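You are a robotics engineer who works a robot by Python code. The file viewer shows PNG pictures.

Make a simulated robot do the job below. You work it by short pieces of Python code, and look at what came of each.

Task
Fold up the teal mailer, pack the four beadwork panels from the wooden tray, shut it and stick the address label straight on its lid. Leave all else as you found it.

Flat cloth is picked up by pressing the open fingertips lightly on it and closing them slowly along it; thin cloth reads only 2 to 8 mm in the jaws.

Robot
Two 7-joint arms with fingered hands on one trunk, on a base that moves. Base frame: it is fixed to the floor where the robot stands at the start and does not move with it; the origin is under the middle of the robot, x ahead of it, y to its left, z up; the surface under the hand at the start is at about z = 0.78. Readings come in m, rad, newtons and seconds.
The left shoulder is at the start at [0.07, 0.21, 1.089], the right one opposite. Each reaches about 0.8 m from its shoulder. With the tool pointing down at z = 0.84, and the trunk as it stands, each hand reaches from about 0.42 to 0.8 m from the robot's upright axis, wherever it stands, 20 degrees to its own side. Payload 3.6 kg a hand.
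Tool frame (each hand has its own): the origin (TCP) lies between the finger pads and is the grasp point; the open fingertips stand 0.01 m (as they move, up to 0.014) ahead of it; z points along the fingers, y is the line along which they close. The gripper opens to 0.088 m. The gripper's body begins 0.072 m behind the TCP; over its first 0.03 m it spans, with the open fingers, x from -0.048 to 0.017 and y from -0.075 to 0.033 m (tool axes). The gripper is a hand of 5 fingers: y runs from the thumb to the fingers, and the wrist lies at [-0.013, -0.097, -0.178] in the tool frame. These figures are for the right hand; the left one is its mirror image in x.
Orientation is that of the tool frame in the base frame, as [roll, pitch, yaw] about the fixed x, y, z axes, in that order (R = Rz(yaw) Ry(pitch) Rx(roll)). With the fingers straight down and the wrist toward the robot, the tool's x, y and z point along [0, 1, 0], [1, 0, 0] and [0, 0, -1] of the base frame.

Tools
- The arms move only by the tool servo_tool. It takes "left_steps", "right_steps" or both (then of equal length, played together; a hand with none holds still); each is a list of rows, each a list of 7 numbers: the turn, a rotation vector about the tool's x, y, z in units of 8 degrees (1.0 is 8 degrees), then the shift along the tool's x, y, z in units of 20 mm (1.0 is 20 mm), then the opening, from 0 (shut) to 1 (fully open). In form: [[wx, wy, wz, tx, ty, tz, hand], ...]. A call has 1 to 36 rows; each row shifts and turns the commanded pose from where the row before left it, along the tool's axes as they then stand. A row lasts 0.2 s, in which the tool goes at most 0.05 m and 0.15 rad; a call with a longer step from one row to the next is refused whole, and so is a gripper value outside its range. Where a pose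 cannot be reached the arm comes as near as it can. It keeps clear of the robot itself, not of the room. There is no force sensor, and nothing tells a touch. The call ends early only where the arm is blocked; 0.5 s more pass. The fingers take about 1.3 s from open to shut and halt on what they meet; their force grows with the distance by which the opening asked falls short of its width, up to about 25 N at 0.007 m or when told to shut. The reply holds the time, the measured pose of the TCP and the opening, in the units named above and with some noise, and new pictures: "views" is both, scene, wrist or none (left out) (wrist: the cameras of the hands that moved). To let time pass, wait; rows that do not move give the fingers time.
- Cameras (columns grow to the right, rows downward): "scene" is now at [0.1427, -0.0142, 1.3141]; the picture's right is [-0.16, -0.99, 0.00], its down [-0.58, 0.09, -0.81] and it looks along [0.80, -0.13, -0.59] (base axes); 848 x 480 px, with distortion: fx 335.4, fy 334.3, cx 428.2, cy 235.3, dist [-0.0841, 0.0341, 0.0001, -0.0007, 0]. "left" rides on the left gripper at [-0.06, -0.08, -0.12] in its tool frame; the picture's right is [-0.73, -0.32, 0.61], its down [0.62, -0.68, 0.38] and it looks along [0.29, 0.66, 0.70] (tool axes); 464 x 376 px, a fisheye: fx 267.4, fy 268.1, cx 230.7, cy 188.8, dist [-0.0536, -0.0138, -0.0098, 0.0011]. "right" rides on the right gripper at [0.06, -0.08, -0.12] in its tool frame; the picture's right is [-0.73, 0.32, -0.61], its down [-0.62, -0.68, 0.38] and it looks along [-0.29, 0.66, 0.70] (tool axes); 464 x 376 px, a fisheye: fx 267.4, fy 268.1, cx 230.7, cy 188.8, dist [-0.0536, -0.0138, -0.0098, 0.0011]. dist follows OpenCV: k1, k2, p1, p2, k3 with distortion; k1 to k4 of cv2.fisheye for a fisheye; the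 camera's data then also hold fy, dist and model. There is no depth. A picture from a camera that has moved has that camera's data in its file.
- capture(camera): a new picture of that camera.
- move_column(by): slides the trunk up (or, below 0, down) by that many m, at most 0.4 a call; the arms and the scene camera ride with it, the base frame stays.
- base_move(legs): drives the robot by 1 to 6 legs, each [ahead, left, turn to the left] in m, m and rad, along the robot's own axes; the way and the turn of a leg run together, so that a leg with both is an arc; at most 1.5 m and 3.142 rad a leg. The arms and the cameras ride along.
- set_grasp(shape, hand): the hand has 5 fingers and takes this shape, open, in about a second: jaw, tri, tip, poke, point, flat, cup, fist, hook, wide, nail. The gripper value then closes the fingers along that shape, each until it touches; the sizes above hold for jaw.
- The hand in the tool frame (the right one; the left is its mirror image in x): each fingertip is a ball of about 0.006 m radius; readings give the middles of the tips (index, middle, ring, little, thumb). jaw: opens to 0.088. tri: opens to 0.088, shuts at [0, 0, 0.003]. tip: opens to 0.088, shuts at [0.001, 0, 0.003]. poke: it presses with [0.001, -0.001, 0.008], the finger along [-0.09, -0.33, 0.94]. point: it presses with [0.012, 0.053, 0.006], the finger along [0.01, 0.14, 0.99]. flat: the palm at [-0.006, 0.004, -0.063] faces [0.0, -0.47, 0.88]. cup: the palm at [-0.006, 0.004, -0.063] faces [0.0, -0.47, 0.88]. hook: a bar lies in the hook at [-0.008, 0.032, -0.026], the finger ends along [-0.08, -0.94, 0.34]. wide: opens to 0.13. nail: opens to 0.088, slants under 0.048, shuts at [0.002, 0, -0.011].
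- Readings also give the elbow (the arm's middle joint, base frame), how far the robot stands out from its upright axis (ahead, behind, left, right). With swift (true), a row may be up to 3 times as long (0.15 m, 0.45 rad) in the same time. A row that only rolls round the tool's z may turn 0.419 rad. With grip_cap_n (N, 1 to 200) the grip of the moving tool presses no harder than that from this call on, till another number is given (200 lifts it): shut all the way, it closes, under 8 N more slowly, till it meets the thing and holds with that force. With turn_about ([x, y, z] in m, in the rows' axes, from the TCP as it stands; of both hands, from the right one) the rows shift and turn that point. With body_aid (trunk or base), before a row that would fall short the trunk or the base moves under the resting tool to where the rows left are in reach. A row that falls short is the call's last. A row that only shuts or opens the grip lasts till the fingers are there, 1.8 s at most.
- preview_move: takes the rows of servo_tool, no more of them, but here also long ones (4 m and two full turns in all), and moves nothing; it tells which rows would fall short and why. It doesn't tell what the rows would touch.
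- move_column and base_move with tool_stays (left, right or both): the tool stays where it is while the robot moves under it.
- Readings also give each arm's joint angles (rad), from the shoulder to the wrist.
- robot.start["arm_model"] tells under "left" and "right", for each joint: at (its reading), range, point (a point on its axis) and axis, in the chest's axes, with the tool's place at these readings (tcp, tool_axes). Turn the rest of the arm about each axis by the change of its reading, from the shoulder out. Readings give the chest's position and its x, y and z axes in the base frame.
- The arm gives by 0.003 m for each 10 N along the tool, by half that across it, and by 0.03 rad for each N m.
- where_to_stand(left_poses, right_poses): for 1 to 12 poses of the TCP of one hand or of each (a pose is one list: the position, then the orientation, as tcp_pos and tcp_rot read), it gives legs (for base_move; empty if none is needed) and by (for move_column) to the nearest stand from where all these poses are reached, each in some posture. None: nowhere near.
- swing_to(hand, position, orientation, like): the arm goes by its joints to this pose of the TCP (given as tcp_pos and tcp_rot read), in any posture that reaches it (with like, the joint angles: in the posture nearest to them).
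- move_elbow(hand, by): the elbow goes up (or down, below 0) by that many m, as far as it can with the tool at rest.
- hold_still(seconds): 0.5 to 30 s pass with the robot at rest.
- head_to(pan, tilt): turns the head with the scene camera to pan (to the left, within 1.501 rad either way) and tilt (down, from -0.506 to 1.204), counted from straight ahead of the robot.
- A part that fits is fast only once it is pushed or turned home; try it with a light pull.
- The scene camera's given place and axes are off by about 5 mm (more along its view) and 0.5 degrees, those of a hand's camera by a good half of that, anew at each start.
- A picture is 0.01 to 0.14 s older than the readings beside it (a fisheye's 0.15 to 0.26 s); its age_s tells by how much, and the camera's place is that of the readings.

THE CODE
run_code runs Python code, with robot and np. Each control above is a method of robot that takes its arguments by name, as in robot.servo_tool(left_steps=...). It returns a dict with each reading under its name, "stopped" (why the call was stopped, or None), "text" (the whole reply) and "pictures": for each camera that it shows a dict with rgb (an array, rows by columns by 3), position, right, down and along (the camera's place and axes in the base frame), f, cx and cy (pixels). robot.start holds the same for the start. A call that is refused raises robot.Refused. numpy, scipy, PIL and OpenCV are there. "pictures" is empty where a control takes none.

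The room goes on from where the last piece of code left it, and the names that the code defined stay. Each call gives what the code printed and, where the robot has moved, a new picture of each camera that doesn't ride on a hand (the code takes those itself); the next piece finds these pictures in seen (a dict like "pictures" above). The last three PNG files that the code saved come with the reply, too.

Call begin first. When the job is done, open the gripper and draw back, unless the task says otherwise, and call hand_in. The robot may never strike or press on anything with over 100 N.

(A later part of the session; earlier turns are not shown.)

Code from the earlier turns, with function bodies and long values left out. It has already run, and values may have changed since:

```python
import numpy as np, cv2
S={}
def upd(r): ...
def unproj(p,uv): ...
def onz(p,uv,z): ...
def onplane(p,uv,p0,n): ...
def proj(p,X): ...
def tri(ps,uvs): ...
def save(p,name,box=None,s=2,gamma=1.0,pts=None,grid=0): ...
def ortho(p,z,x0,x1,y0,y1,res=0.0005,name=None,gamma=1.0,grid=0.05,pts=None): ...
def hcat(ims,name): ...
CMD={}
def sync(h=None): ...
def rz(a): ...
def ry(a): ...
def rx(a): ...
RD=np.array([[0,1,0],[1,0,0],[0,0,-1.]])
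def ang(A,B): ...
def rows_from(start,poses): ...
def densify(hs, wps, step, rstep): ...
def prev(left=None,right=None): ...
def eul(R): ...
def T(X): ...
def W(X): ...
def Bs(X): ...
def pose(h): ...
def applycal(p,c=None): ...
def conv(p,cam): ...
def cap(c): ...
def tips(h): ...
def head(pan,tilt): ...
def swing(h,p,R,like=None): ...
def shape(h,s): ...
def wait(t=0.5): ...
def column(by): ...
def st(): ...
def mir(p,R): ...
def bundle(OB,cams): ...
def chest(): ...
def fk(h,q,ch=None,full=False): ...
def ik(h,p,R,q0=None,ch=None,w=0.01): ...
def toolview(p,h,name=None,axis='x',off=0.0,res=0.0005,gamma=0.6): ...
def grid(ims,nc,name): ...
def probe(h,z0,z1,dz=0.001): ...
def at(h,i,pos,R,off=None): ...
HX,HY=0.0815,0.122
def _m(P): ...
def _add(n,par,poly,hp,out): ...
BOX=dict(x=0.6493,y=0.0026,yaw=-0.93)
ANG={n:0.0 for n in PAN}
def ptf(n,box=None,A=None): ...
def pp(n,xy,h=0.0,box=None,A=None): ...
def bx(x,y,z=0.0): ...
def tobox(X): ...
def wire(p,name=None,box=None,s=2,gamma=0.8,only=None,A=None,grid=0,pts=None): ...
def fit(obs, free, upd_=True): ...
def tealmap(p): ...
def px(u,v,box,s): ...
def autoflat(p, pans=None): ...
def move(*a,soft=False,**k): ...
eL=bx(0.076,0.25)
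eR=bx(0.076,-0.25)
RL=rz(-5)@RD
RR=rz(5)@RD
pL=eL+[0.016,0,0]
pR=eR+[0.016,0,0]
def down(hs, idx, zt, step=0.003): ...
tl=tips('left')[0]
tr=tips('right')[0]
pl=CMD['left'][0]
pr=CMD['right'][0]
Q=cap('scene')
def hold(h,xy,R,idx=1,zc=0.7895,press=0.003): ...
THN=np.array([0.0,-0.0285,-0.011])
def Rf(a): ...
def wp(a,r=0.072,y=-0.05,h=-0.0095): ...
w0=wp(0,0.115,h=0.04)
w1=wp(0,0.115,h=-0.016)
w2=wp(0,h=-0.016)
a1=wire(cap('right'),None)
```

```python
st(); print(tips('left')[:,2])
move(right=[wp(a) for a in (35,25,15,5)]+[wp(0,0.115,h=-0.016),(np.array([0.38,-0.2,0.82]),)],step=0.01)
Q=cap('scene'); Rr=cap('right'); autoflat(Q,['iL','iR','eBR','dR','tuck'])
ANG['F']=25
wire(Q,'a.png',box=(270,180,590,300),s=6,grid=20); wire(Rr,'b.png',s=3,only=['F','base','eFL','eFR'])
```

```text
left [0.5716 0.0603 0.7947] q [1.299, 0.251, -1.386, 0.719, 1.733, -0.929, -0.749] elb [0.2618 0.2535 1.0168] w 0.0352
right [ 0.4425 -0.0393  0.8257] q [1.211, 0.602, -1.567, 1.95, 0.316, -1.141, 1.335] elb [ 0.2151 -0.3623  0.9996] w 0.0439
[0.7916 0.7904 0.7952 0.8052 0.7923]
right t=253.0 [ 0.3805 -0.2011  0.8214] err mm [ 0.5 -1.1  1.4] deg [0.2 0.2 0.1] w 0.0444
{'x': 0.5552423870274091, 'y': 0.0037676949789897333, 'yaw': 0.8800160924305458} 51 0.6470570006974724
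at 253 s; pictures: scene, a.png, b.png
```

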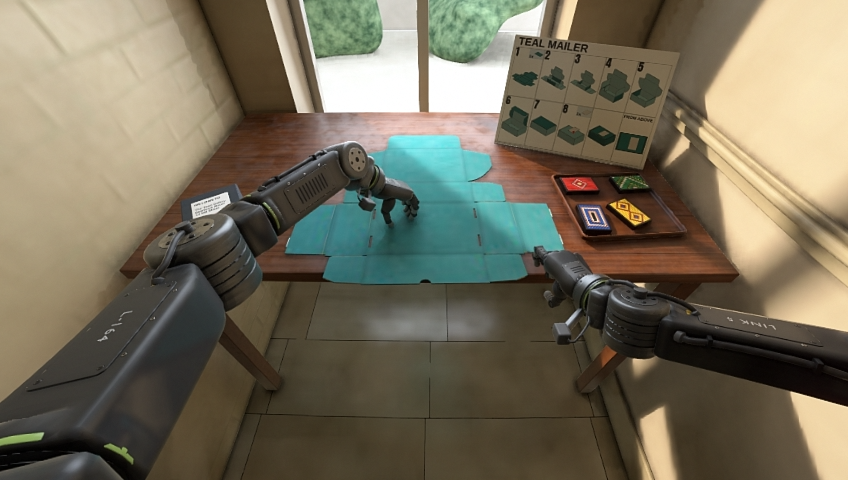

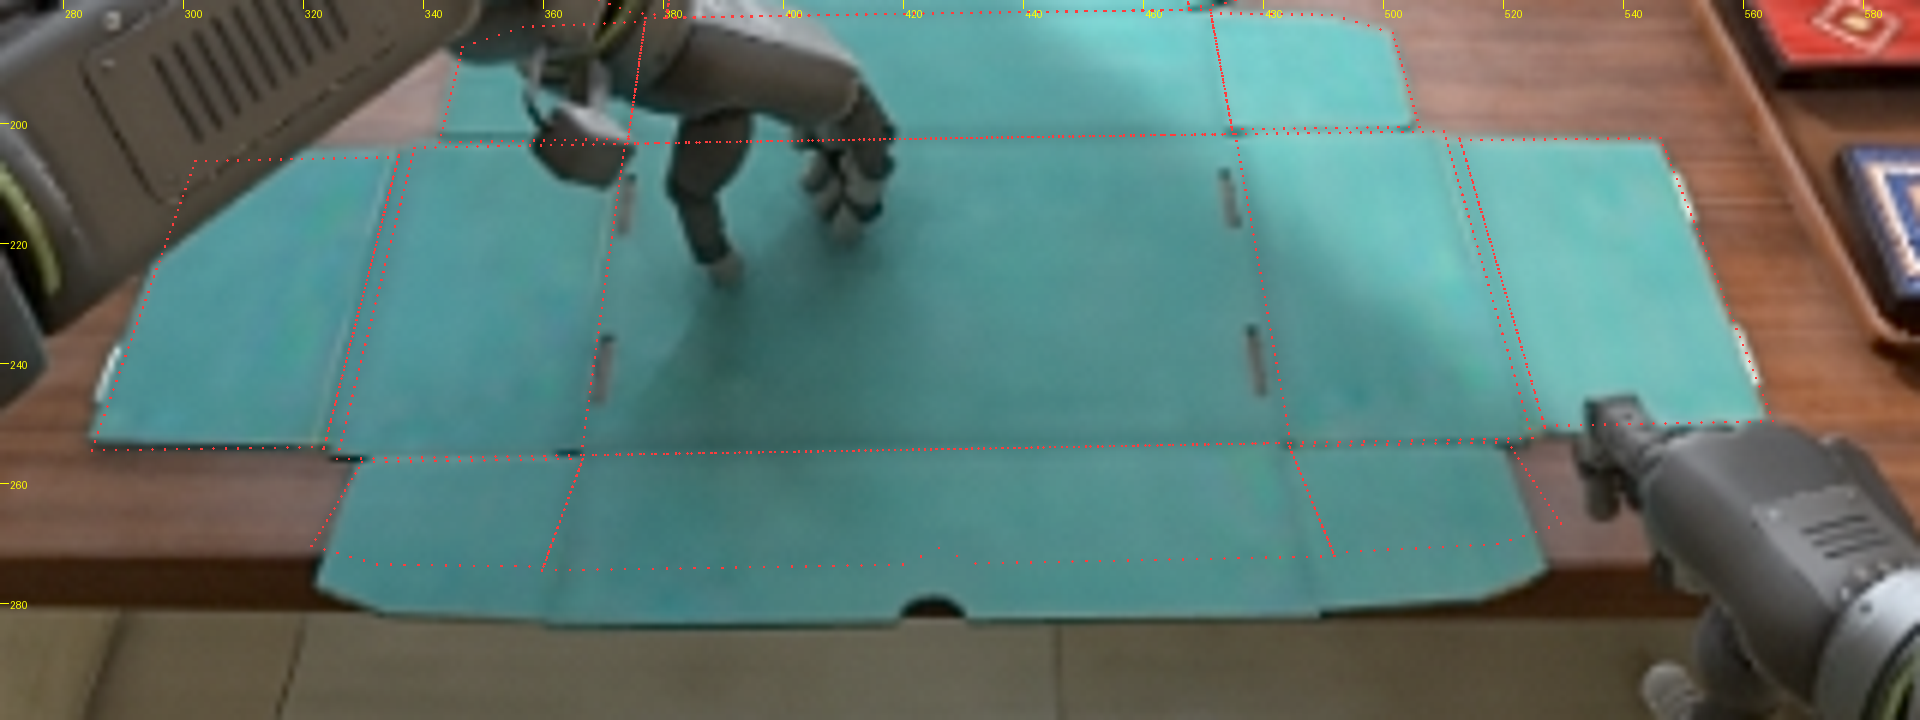

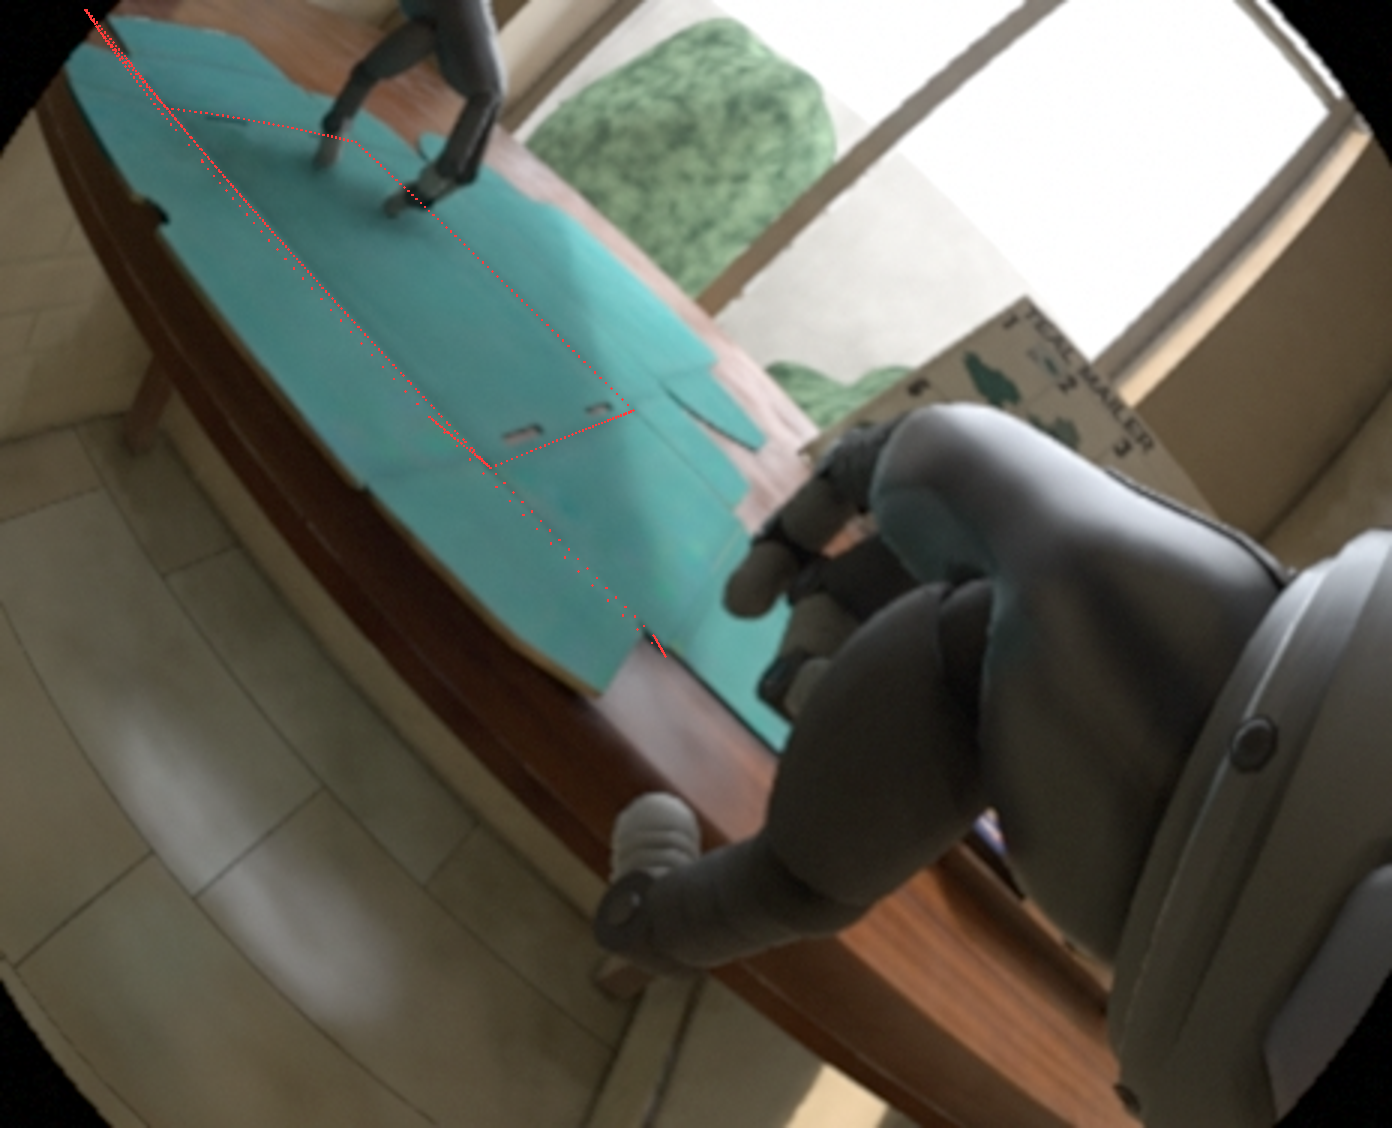

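```python
ANG['F']=8
move(left=[(CMD['left'][0]+[0,0,0.02],)])
hold('left',(0.555,0.06),rz(-60)@RD,press=0.005)
def Rf(a): return rz(15)@ry(-(32-24*min(a,90)/90))@RD
move(right=[wp(8,0.12,h=0.03),wp(8,0.11,h=-0.012),wp(8,0.075,h=-0.011)],step=0.015)
for a0,a1 in((10,50),(55,90)):
    move(right=[wp(a,0.073) for a in range(a0,a1+1,5)],step=0.01); print('holder',pose('left')[0])
ANG['F']=90; Q1=cap('scene'); R1=cap('right')
move(right=[wp(a,0.073) for a in (85,80,70,60,50)]+[wp(50,0.13,h=-0.015)],step=0.01)
move(right=[([0.38,-0.2,0.88],)])
Q=cap('scene'); Rr=cap('right')
a=wire(Q1,None,box=(290,170,570,290),s=5); ANG['F']=60; b=wire(Q,None,box=(290,170,570,290),s=5,grid=20); grid([a,b],1,'a.png'); wire(Rr,'b.png',s=3,only=['F','base','eFL','eFR'])
```

```text
left t=253.7 [0.5721 0.0596 0.8095] err mm [ 2.1 -0.4 -1.9] deg [-0.  -0.1  0. ] w 0.036
left t=255.9 [0.5568 0.0602 0.7932] err mm [1.8 0.2 6.3] deg [-0.1 -0.3  0. ] w 0.0364
[0.7901 0.7899 0.7939 0.8039 0.7907]
right t=259.7 [ 0.4294 -0.0413  0.7883] err mm [ 1.5 -0.5  1.1] deg [-0.1  0.1 -0. ] w 0.0444
right t=262.0 [ 0.451  -0.0399  0.8321] err mm [1.2 0.5 0.6] deg [ 0.5 -0.2 -0.2] w 0.0444
holder [0.5559 0.0602 0.793 ]
right t=264.2 [ 0.4943 -0.0399  0.8519] err mm [0.5 0.1 2.8] deg [ 0.3 -0.   0.1] w 0.0444
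holder [0.5558 0.0599 0.7932]
right t=267.5 [ 0.4107 -0.0416  0.8731] err mm [ 1.8 -0.5  1.5] deg [ 0.1 -0.  -0. ] w 0.0444
right t=269.2 [ 0.3801 -0.2023  0.883 ] err mm [ 0.1 -2.3  3. ] deg [0.2 0.  0. ] w 0.0444
at 269 s; pictures: scene, a.png, b.png
```

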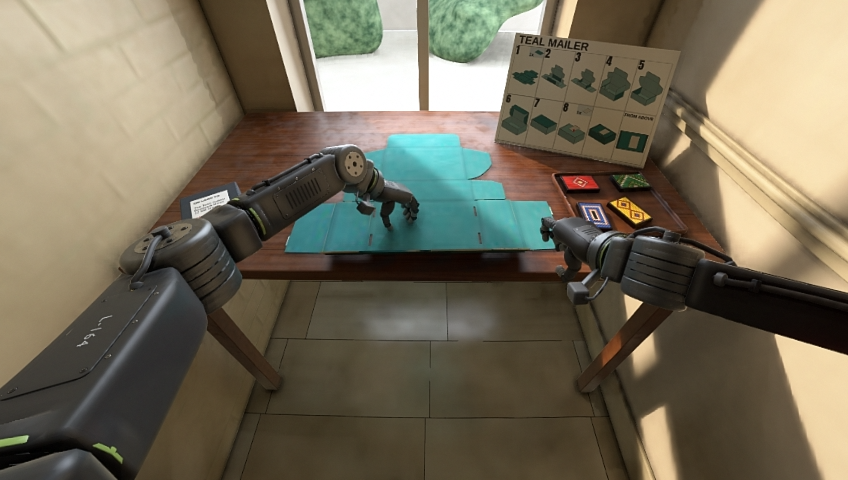

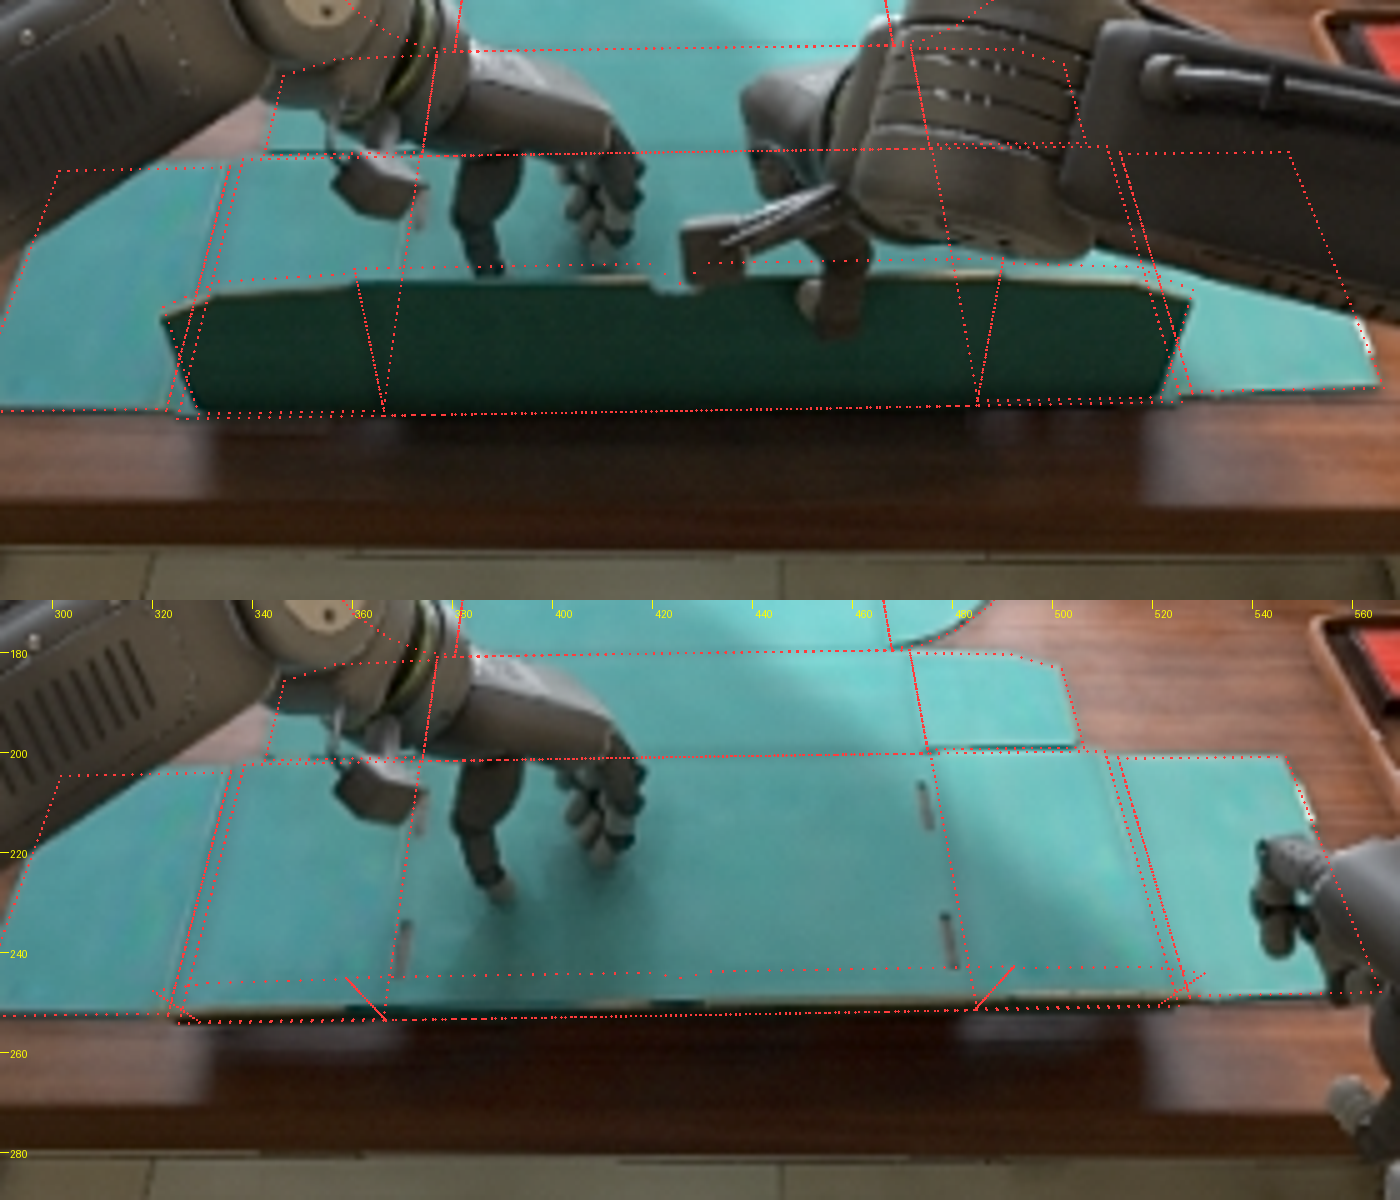

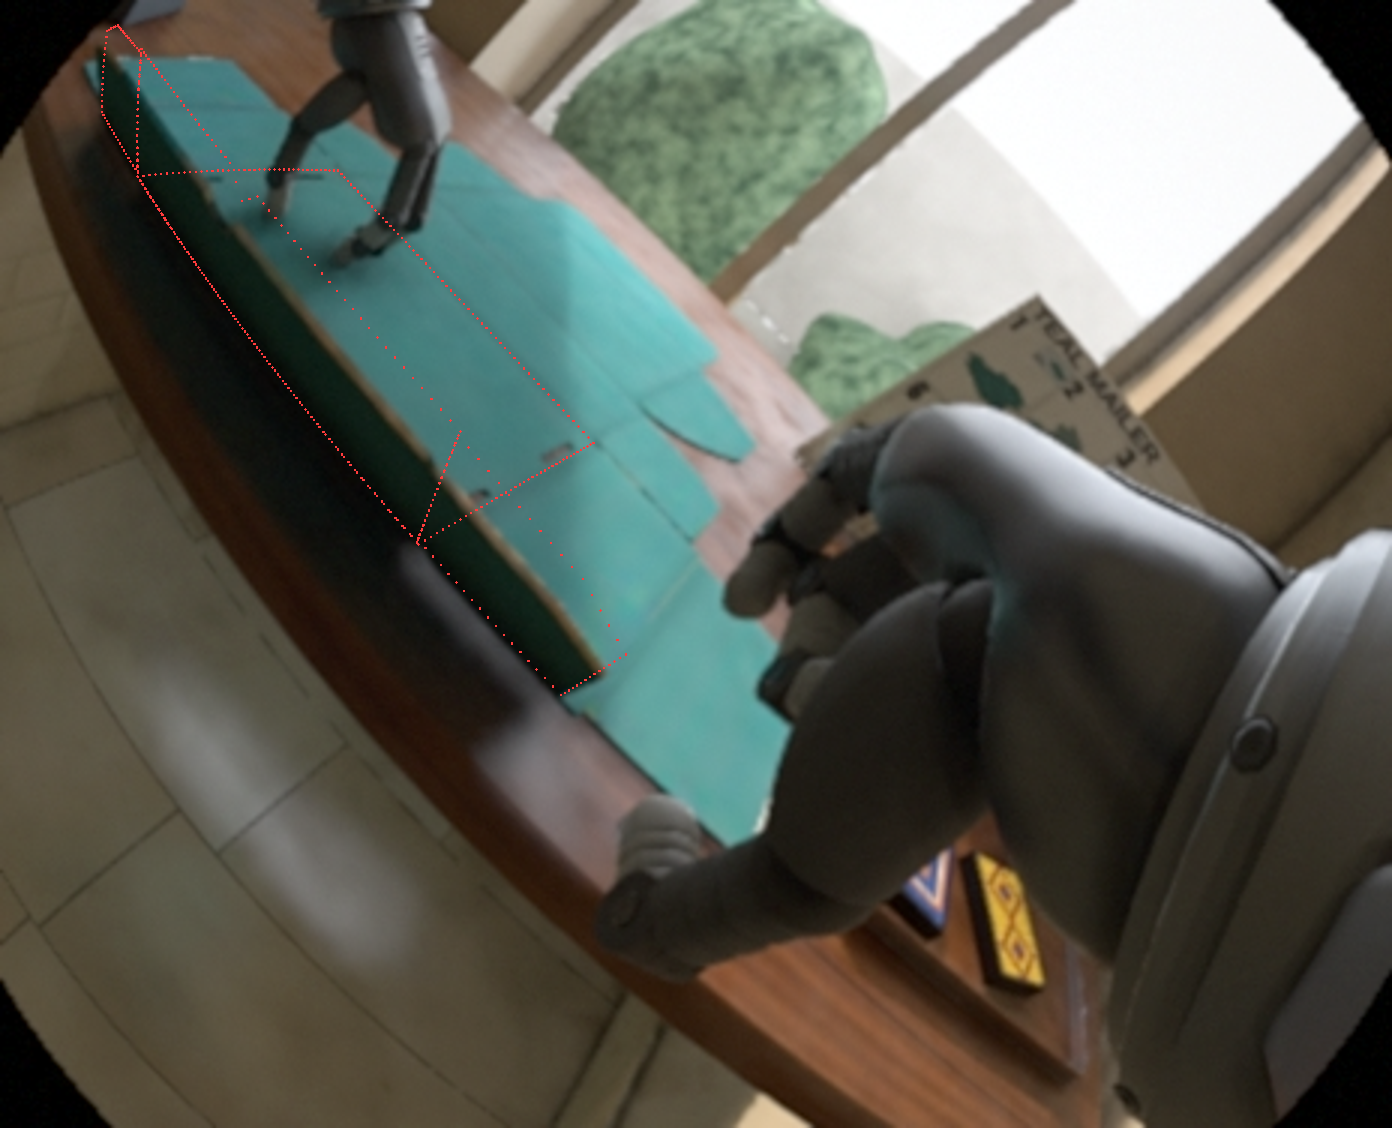

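```python
fit([(Rr,'F',(-.1655,-.121),px(433,462,(0,0),3)),(Rr,'eFR',(-.147,-.197),px(605,675,(0,0),3))],['F'])
fit([(Q1,'eFL',(-.147,.197),px(162,315,(290,170),5)),(Q1,'eFR',(-.147,-.197),px(1192,298,(290,170),5))],['F'],False)
move(left=[(CMD['left'][0]+[0,0,0.02],)])
hold('left',(0.572,0.065),rz(-63)@RD,press=0.005)
move(right=[wp(45,0.135,h=-0.015),wp(45,0.075,h=-0.014)],step=0.02)
move(right=[wp(a,0.072) for a in range(50,111,5)],step=0.01); print('holder',pose('left')[0])
move(right=[wp(a,0.072) for a in (115,120,124,128)],step=0.01); print('holder',pose('left')[0])
ANG['F']=125; Q1=cap('scene'); L1=cap('left')
move(right=[wp(a,0.072) for a in (120,110,100,90,82)]+[wp(82,0.13,h=-0.015)],step=0.01)
move(right=[([0.40,-0.2,0.92],)])
Q=cap('scene'); Rr=cap('right')
a=wire(Q1,None,box=(290,170,570,290),s=5); ANG['F']=88; b=wire(Q,None,box=(290,170,570,290),s=5,grid=20); grid([a,b],1,'a.png'); wire(Rr,'b.png',s=3,only=['F','base','eFL','eFR'])
```

```text
{'F': 52.1} res [-1.5 -2.1  0.   0.3]
{'F': 86.6} res [-0.1 -0.1  0.6 -0.1]
left t=270.0 [0.556  0.0609 0.8056] err mm [ 1.   0.9 -1.3] deg [ 0.1 -0.1  0. ] w 0.0365
left t=272.5 [0.5733 0.0645 0.7935] err mm [ 1.3 -0.5  5.2] deg [-0.1 -0.1  0. ] w 0.0351
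[0.7902 0.7903 0.7941 0.8041 0.7904]
right t=275.6 [ 0.4424 -0.0418  0.8262] err mm [ 1.3 -1.2  0.7] deg [ 0.4  0.2 -0. ] w 0.0444
right t=279.0 [ 0.52   -0.0384  0.8486] err mm [1.1 1.1 1.6] deg [ 0.2 -0.1  0. ] w 0.0444
holder [0.5733 0.065  0.7936]
right t=280.4 [ 0.5404 -0.0386  0.8402] err mm [0.3 0.6 1.5] deg [ 0.1  0.  -0. ] w 0.0444
holder [0.5742 0.0657 0.7929]
right t=284.0 [ 0.4716 -0.041   0.9055] err mm [ 1.  -0.7  1.7] deg [0.3 0.  0.1] w 0.0444
right t=285.8 [ 0.4021 -0.199   0.9212] err mm [2.1 1.  1.2] deg [ 0.3 -0.1  0.1] w 0.0444
at 286 s; pictures: scene, a.png, b.png
```

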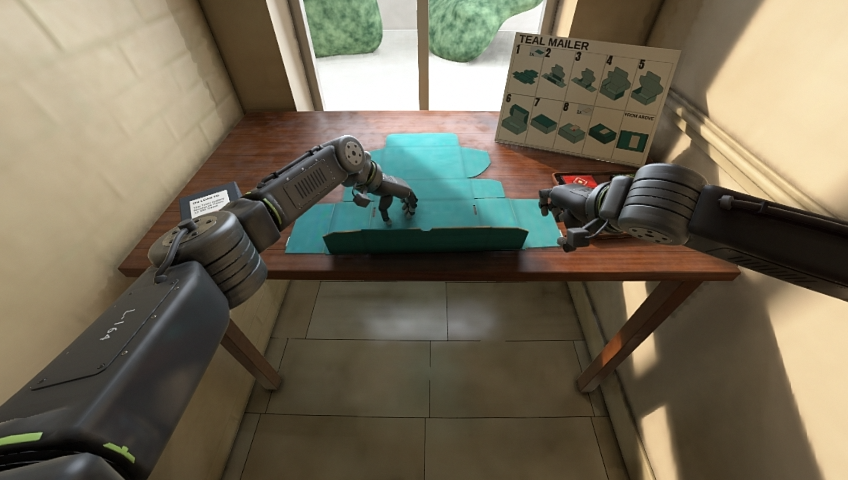

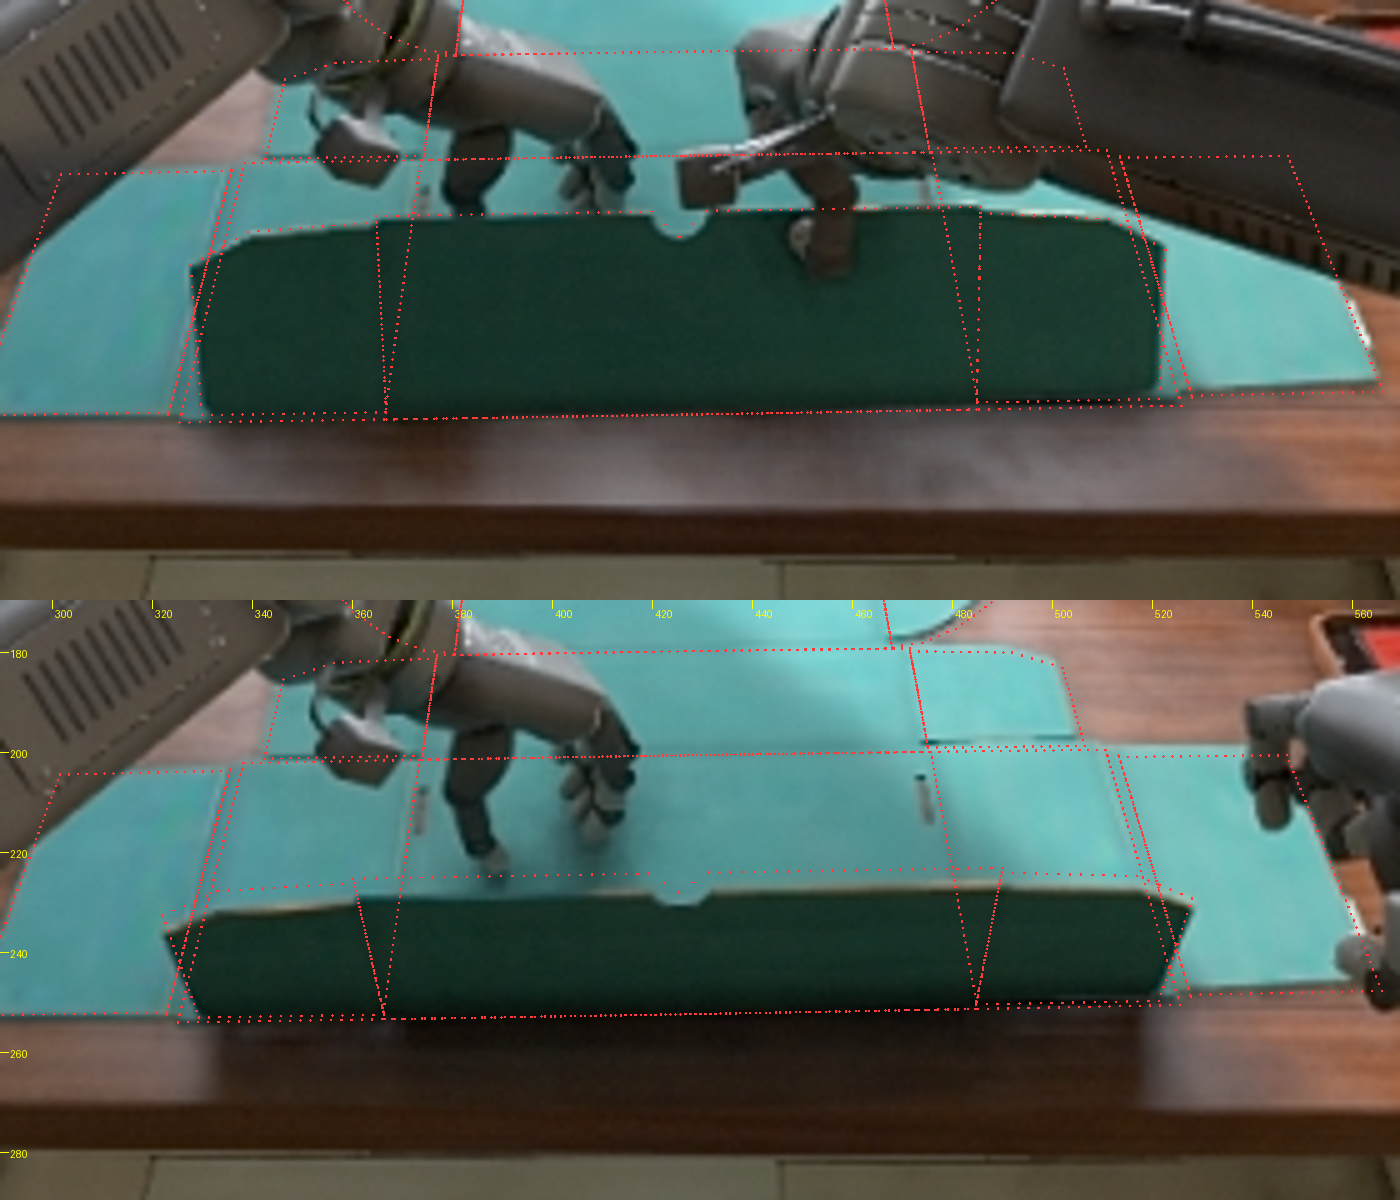

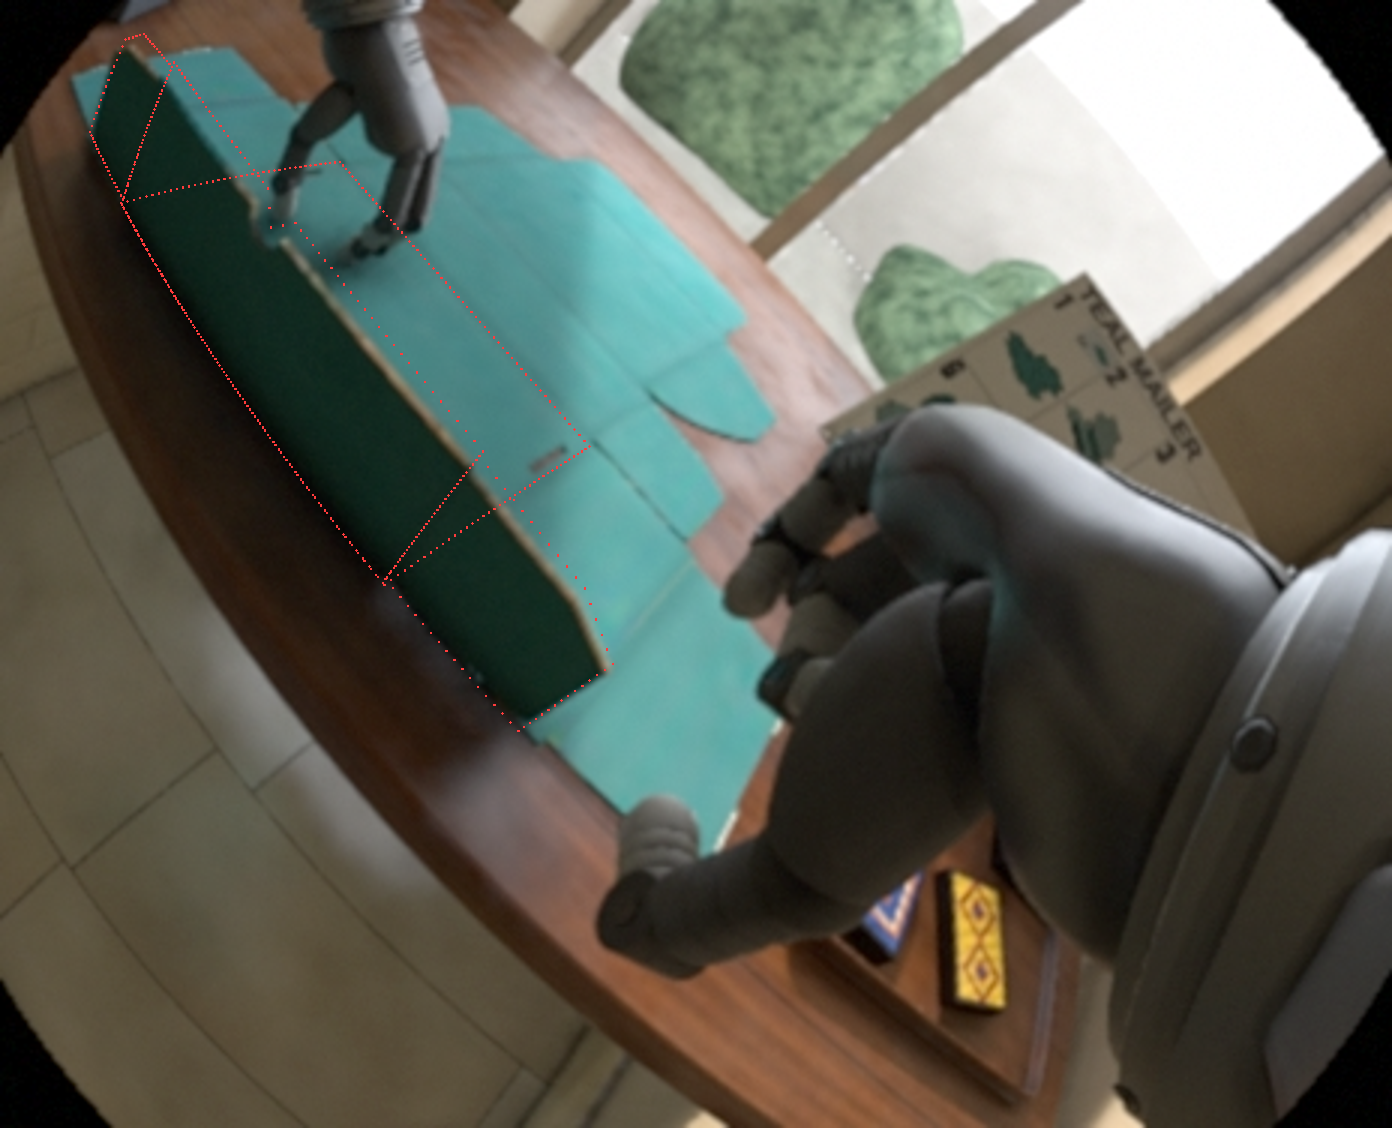

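```python
autoflat(Q,['iL','iR','eBR','dR','tuck'])
fit([(Rr,'F',(-.1655,-.121),px(467,457,(0,0),3)),(Rr,'eFR',(-.147,-.197),px(609,671,(0,0),3)),(Q,'eFL',(-.147,.197),px(165,932-600,(290,170),5)),(Q,'eFR',(-.147,-.197),px(1194,906-600,(290,170),5))],['F'])
move(right=[wp(78,0.135,h=-0.015),wp(78,0.075,h=-0.014)],step=0.02)
move(right=[wp(a,0.072) for a in list(range(85,131,5))+[134,137]],step=0.01); print('holder',pose('left')[0]); wait(1)
move(right=[wp(a,0.072) for a in (130,120,110,100,92,86)]+[wp(86,0.13,h=-0.015)],step=0.01)
move(right=[([0.40,-0.2,0.92],)])
Q=cap('scene'); Rr=cap('right'); autoflat(Q,['iL','iR','eBR','dR','tuck'])
ANG['F']=88; b=wire(Q,'a.png',box=(290,170,570,290),s=5,grid=20); wire(Rr,'b.png',s=3,only=['F','base','eFL','eFR'])
```

```text
{'x': 0.5561053180944243, 'y': 0.0041421787694412215, 'yaw': 1.6649361319127878} 51 0.6899710896736247
{'F': 82.0} res [ 1.6  1.6 -0.1  0.5 -0.9  0.2  0.4 -0.1]
right t=289.1 [ 0.4773 -0.0421  0.8499] err mm [ 1.4 -0.8  1.7] deg [-0.1  0.  -0.1] w 0.0444
right t=292.3 [ 0.5521 -0.0406  0.8335] err mm [ 1.1 -1.4  1.4] deg [ 0.  -0.1  0.1] w 0.0443
holder [0.5721 0.0637 0.7935]
right t=297.2 [ 0.483  -0.0409  0.9065] err mm [2.1 0.3 1.2] deg [0.4 0.  0.1] w 0.0444
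right t=299.1 [ 0.4009 -0.2011  0.9217] err mm [ 0.9 -1.1  1.7] deg [ 0.3 -0.2  0.1] w 0.0444
{'x': 0.5568049812279147, 'y': 0.004304924586268559, 'yaw': 1.9470738763807567} 51 0.5890667534155263
at 299 s; pictures: scene, a.png, b.png
```

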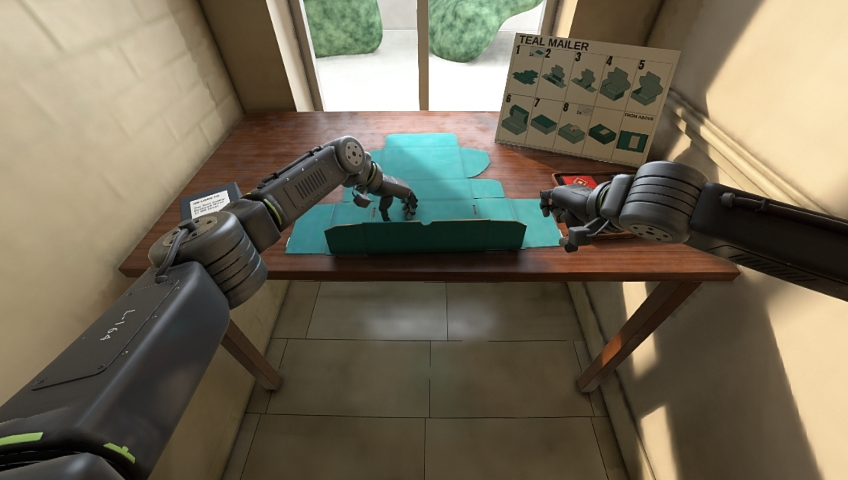

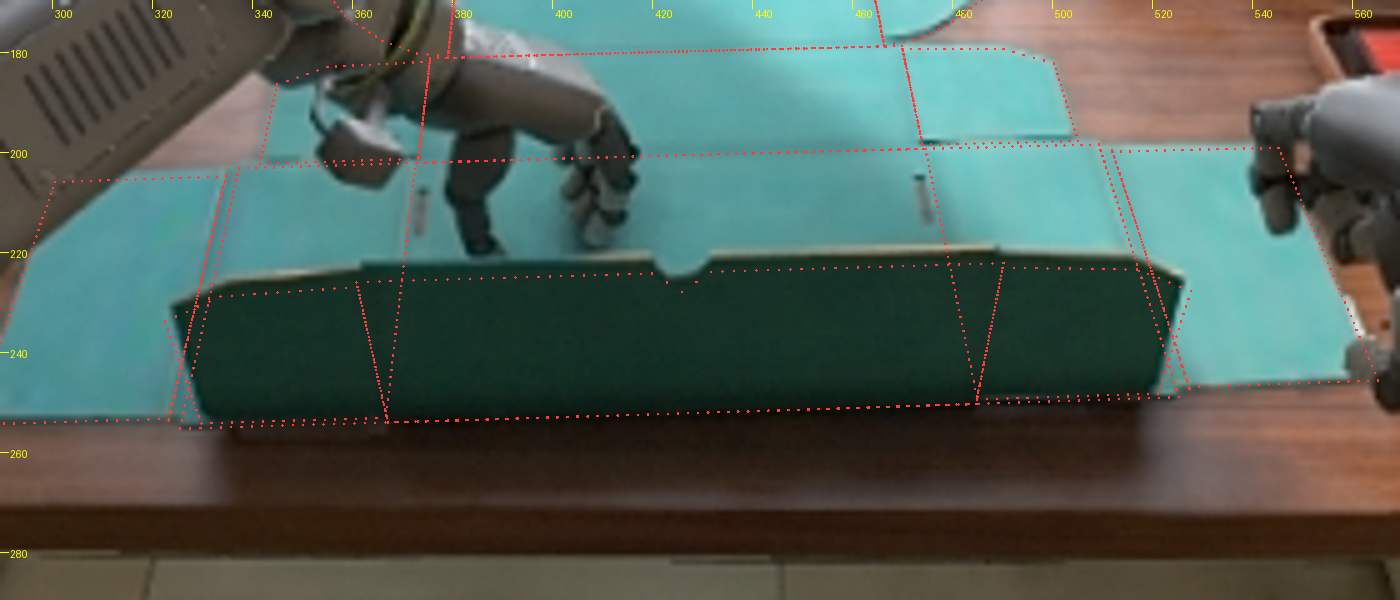

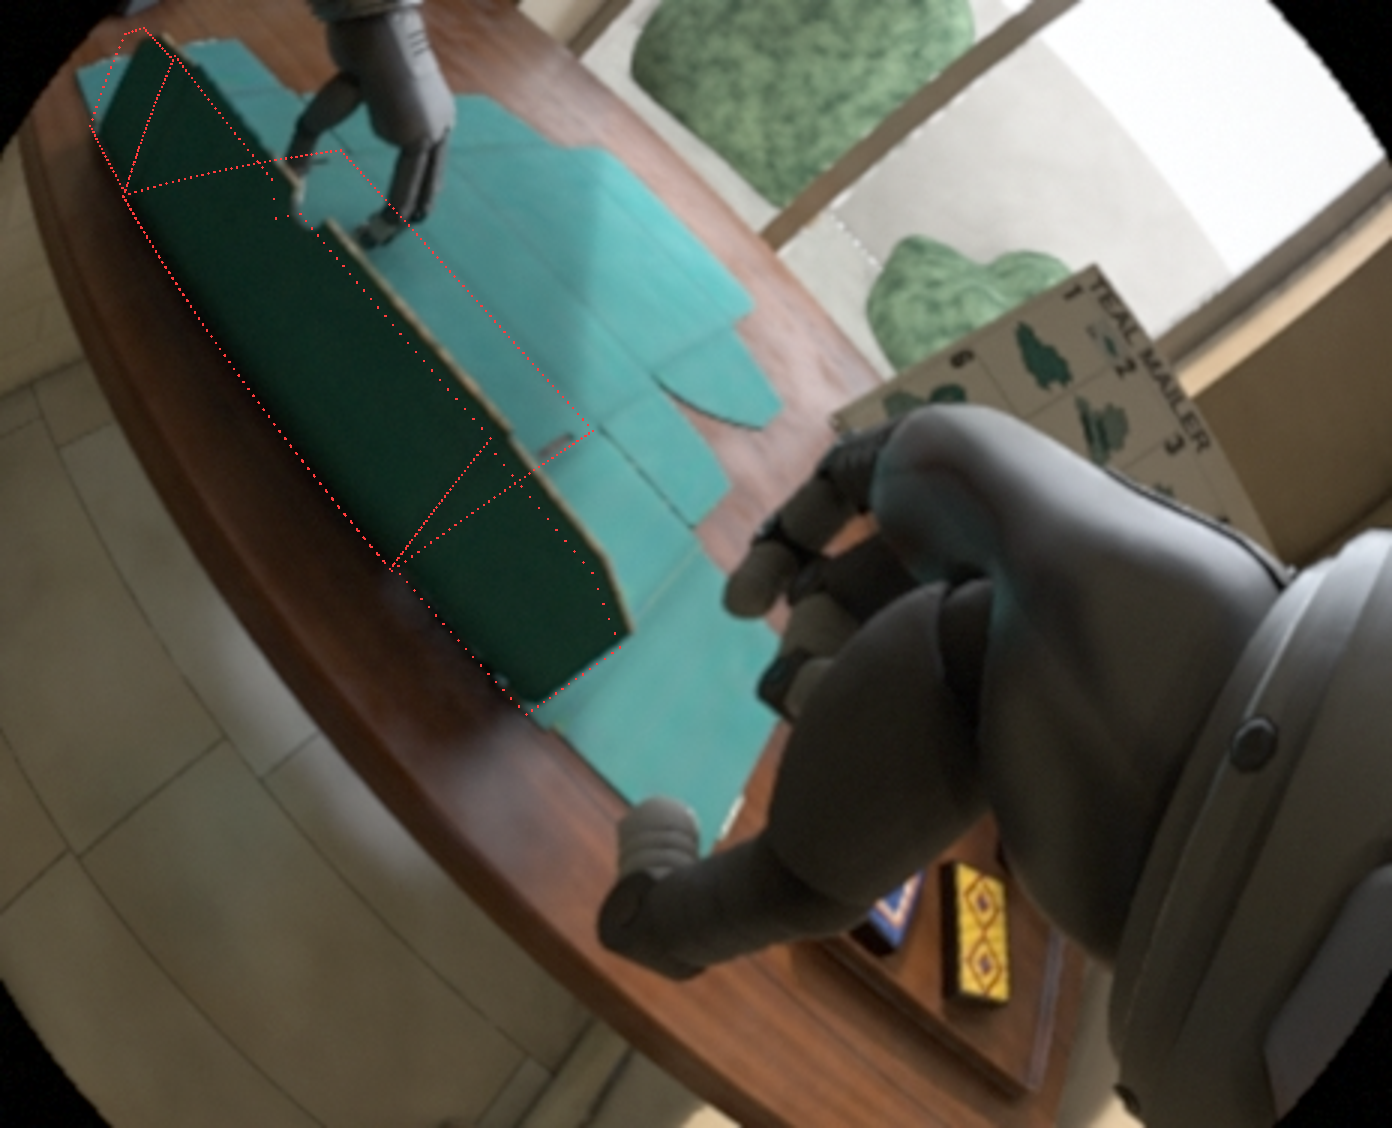

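```python
ANG['F']=93
move(left=[(CMD['left'][0]+[0,0,0.03],),([0.55,0.12,0.93],),([0.45,0.2,0.95],rz(-15)@RD)])
FL=np.array([-0.009,0.086,-0.012])
def chk(h,p,R,rx_,zc=1.09,ry_=0.0,q0=None):
    q,e=ik(h,np.array(p,float),R,q0=q0,ch=(np.array([rx_,ry_,zc]),np.eye(3))); return np.round(q,2),round(e,3)
for rx_ in (0.04,0.08,0.12):
    print('robot x',rx_)
    for yaw,pos in((60,[0.80,-0.16,0.79]),(70,[0.80,-0.10,0.79]),(80,[0.76,-0.1,0.88]),(90,[0.68,-0.08,0.90]),(90,[0.63,-0.07,0.83])):
        R=rz(yaw)@ry(-5)@RD; print(' R',yaw,pos,*chk('right',np.array(pos)-R@FL,R,rx_))
    for p,R in(([0.475,0.03,0.845],RD),([0.49,0.03,1.0],RD),([0.525,0.13,0.777],rz(-85)@RD)):
        print(' L',p,*chk('left',p,R,rx_),*chk('left',p,R,rx_,1.2))
```

```text
left t=302.3 [0.4489 0.201  0.9497] err mm [-1.1  1.  -0.3] deg [ 0.  -0.1  0.2] w 0.0351
robot x 0.04
 R 60 [0.8, -0.16, 0.79] [ 1.25  0.26 -0.87  0.2   1.64 -1.09 -1.4 ] 0.2
 R 70 [0.8, -0.1, 0.79] [ 1.26  0.19 -0.92  0.2   1.67 -1.1  -1.47] 0.364
 R 80 [0.76, -0.1, 0.88] [ 1.41  0.21 -0.9   0.2   1.65 -1.39 -1.52] 0.211
 R 90 [0.68, -0.08, 0.9] [ 1.43  0.45 -1.38  0.7   2.11 -1.4  -1.4 ] 0.001
 R 90 [0.63, -0.07, 0.83] [ 1.09  0.57 -1.01  1.1   1.77 -1.35 -1.24] 0.0
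 L [0.475, 0.03, 0.845] [ 1.71  0.45 -1.95  2.19  0.84 -1.4   1.9 ] 0.0 [ 1.32  0.45 -1.93  2.03  0.5  -1.4   1.84] 0.0
 L [0.49, 0.03, 1.0] [ 2.07  0.49 -1.78  2.12  1.31 -1.4   1.67] 0.0 [ 1.79  0.47 -1.87  2.16  0.97 -1.4   1.8 ] 0.0
 L [0.525, 0.13, 0.777] [ 1.09  0.84 -1.34  1.68  1.71 -0.99 -0.83] 0.0 [ 0.9   0.72 -1.35  1.44  1.67 -0.87 -1.04] 0.0
robot x 0.08
 R 60 [0.8, -0.16, 0.79] [ 1.13  0.43 -0.92  0.57  1.66 -1.13 -1.2 ] 0.001
 R 70 [0.8, -0.1, 0.79] [ 1.25  0.2  -0.86  0.2   1.62 -1.2  -1.47] 0.085
 R 80 [0.76, -0.1, 0.88] [ 1.33  0.38 -1.05  0.55  1.8  -1.4  -1.34] 0.001
 R 90 [0.68, -0.08, 0.9] [ 1.27  0.61 -1.11  1.09  1.9  -1.4  -1.19] 0.0
 R 90 [0.63, -0.07, 0.83] [ 1.04  0.71 -1.06  1.36  1.8  -1.26 -1.13] 0.0
 L [0.475, 0.03, 0.845] [ 1.82  0.38 -2.06  2.32  0.86 -1.4   2.1 ] 0.0 [ 1.5   0.35 -2.16  2.15  0.53 -1.4   2.12] 0.0
 L [0.49, 0.03, 1.0] [ 2.15  0.48 -1.8   2.25  1.36 -1.4   1.79] 0.0 [ 1.89  0.43 -1.95  2.3   1.   -1.4   1.97] 0.0
 L [0.525, 0.13, 0.777] [ 1.11  0.93 -1.42  1.85  1.67 -0.91 -0.73] 0.0 [ 0.91  0.82 -1.45  1.62  1.63 -0.77 -0.93] 0.0
robot x 0.12
 R 60 [0.8, -0.16, 0.79] [ 1.03  0.65 -1.01  1.    1.7  -1.04 -0.99] 0.0
 R 70 [0.8, -0.1, 0.79] [ 1.09  0.46 -0.98  0.79  1.68 -1.15 -1.17] 0.001
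 R 80 [0.76, -0.1, 0.88] [ 1.19  0.58 -0.99  1.01  1.76 -1.36 -1.12] 0.0
 R 90 [0.68, -0.08, 0.9] [ 1.15  0.72 -1.02  1.36  1.84 -1.39 -1.06] 0.0
 R 90 [0.63, -0.07, 0.83] [ 1.01  0.84 -1.11  1.57  1.82 -1.18 -1.04] 0.0
 L [0.475, 0.03, 0.845] [ 1.92  0.27 -2.14  2.43  0.89 -1.4   2.3 ] 0.0 [ 1.64  0.18 -2.34  2.25  0.57 -1.4   2.4 ] 0.0
 L [0.49, 0.03, 1.0] [ 2.23  0.46 -1.8   2.37  1.42 -1.4   1.92] 0.0 [ 1.99  0.36 -2.01  2.42  1.03 -1.4   2.15] 0.0
 L [0.525, 0.13, 0.777] [ 1.14  1.02 -1.51  2.02  1.61 -0.84 -0.63] 0.0 [ 0.94  0.9  -1.57  1.78  1.55 -0.67 -0.81] 0.0
at 302 s; pictures: scene
```

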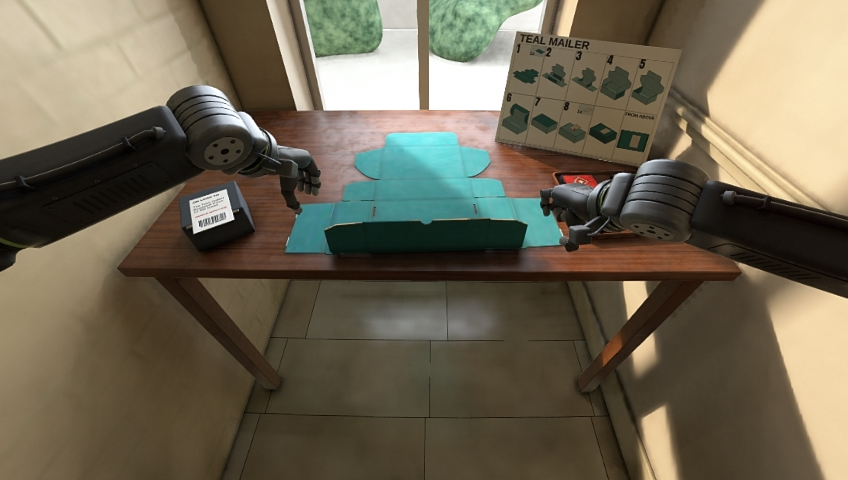

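```python
move(left=[([0.36,0.25,0.97],)],right=[([0.36,-0.27,0.97],rz(15)@RD)])
r=upd(robot.base_move(legs=[[0.19,0,0]])); sync(); print(r['stopped'],chest()[0])
Q=head(0,0.95); autoflat(Q,['iL','iR','eBR','eBL','dR','dL','tuck'])
shape('right','flat')
g=pp('F',(-HX-0.064,0.032),-0.0015); print(g)
Rg=rz(BOX['yaw'])@RD
move(left=[(g+[0,0.05,0.09],Rg,0.4),(g+[0,0,0.05],),(g,)],step=0.02)
hcat([wire(cap('left'),None),wire(cap('scene'),None,box=(280,120,560,350),s=3.2)],'a.png'); st()
```

```text
left t=304.5 [0.3618 0.2488 0.9684] err mm [ 1.8 -1.2 -1.6] deg [ 0.  -0.2  0.1] w 0.0351
right t=304.5 [ 0.3621 -0.2737  0.9716] err mm [ 2.1 -3.7  1.6] deg [ 0.1 -0.1  0.1] w 0.0443
None [ 0.0903 -0.0037  1.0923]
{'x': 0.559740009099737, 'y': 0.004159590659376052, 'yaw': 1.870442358636821} 78 0.6843323450238413
right flat [[0.0097, 0.0786, -0.0184], [-0.0087, 0.0841, -0.0112], [-0.0272, 0.0747, -0.0133], [-0.0461, 0.0572, -0.0243], [0.0429, 0.0428, -0.0391]]
[0.4791 0.0335 0.847 ]
left t=313.2 [0.4794 0.0315 0.8465] err mm [ 0.3 -2.1 -0.5] deg [ 0.1 -0.1 -0. ] w 0.0351
left [0.4794 0.0315 0.8465] q [2.012, 0.265, -2.238, 2.353, 0.904, -1.264, 2.299] elb [0.4374 0.2649 1.2056] w 0.0351
right [ 0.5538 -0.2745  0.9696] q [1.571, 1.354, -1.375, 2.197, 1.321, -1.187, 0.625] elb [ 0.2469 -0.5073  1.1004] w 0.0805
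at 313 s; pictures: scene, a.png
```

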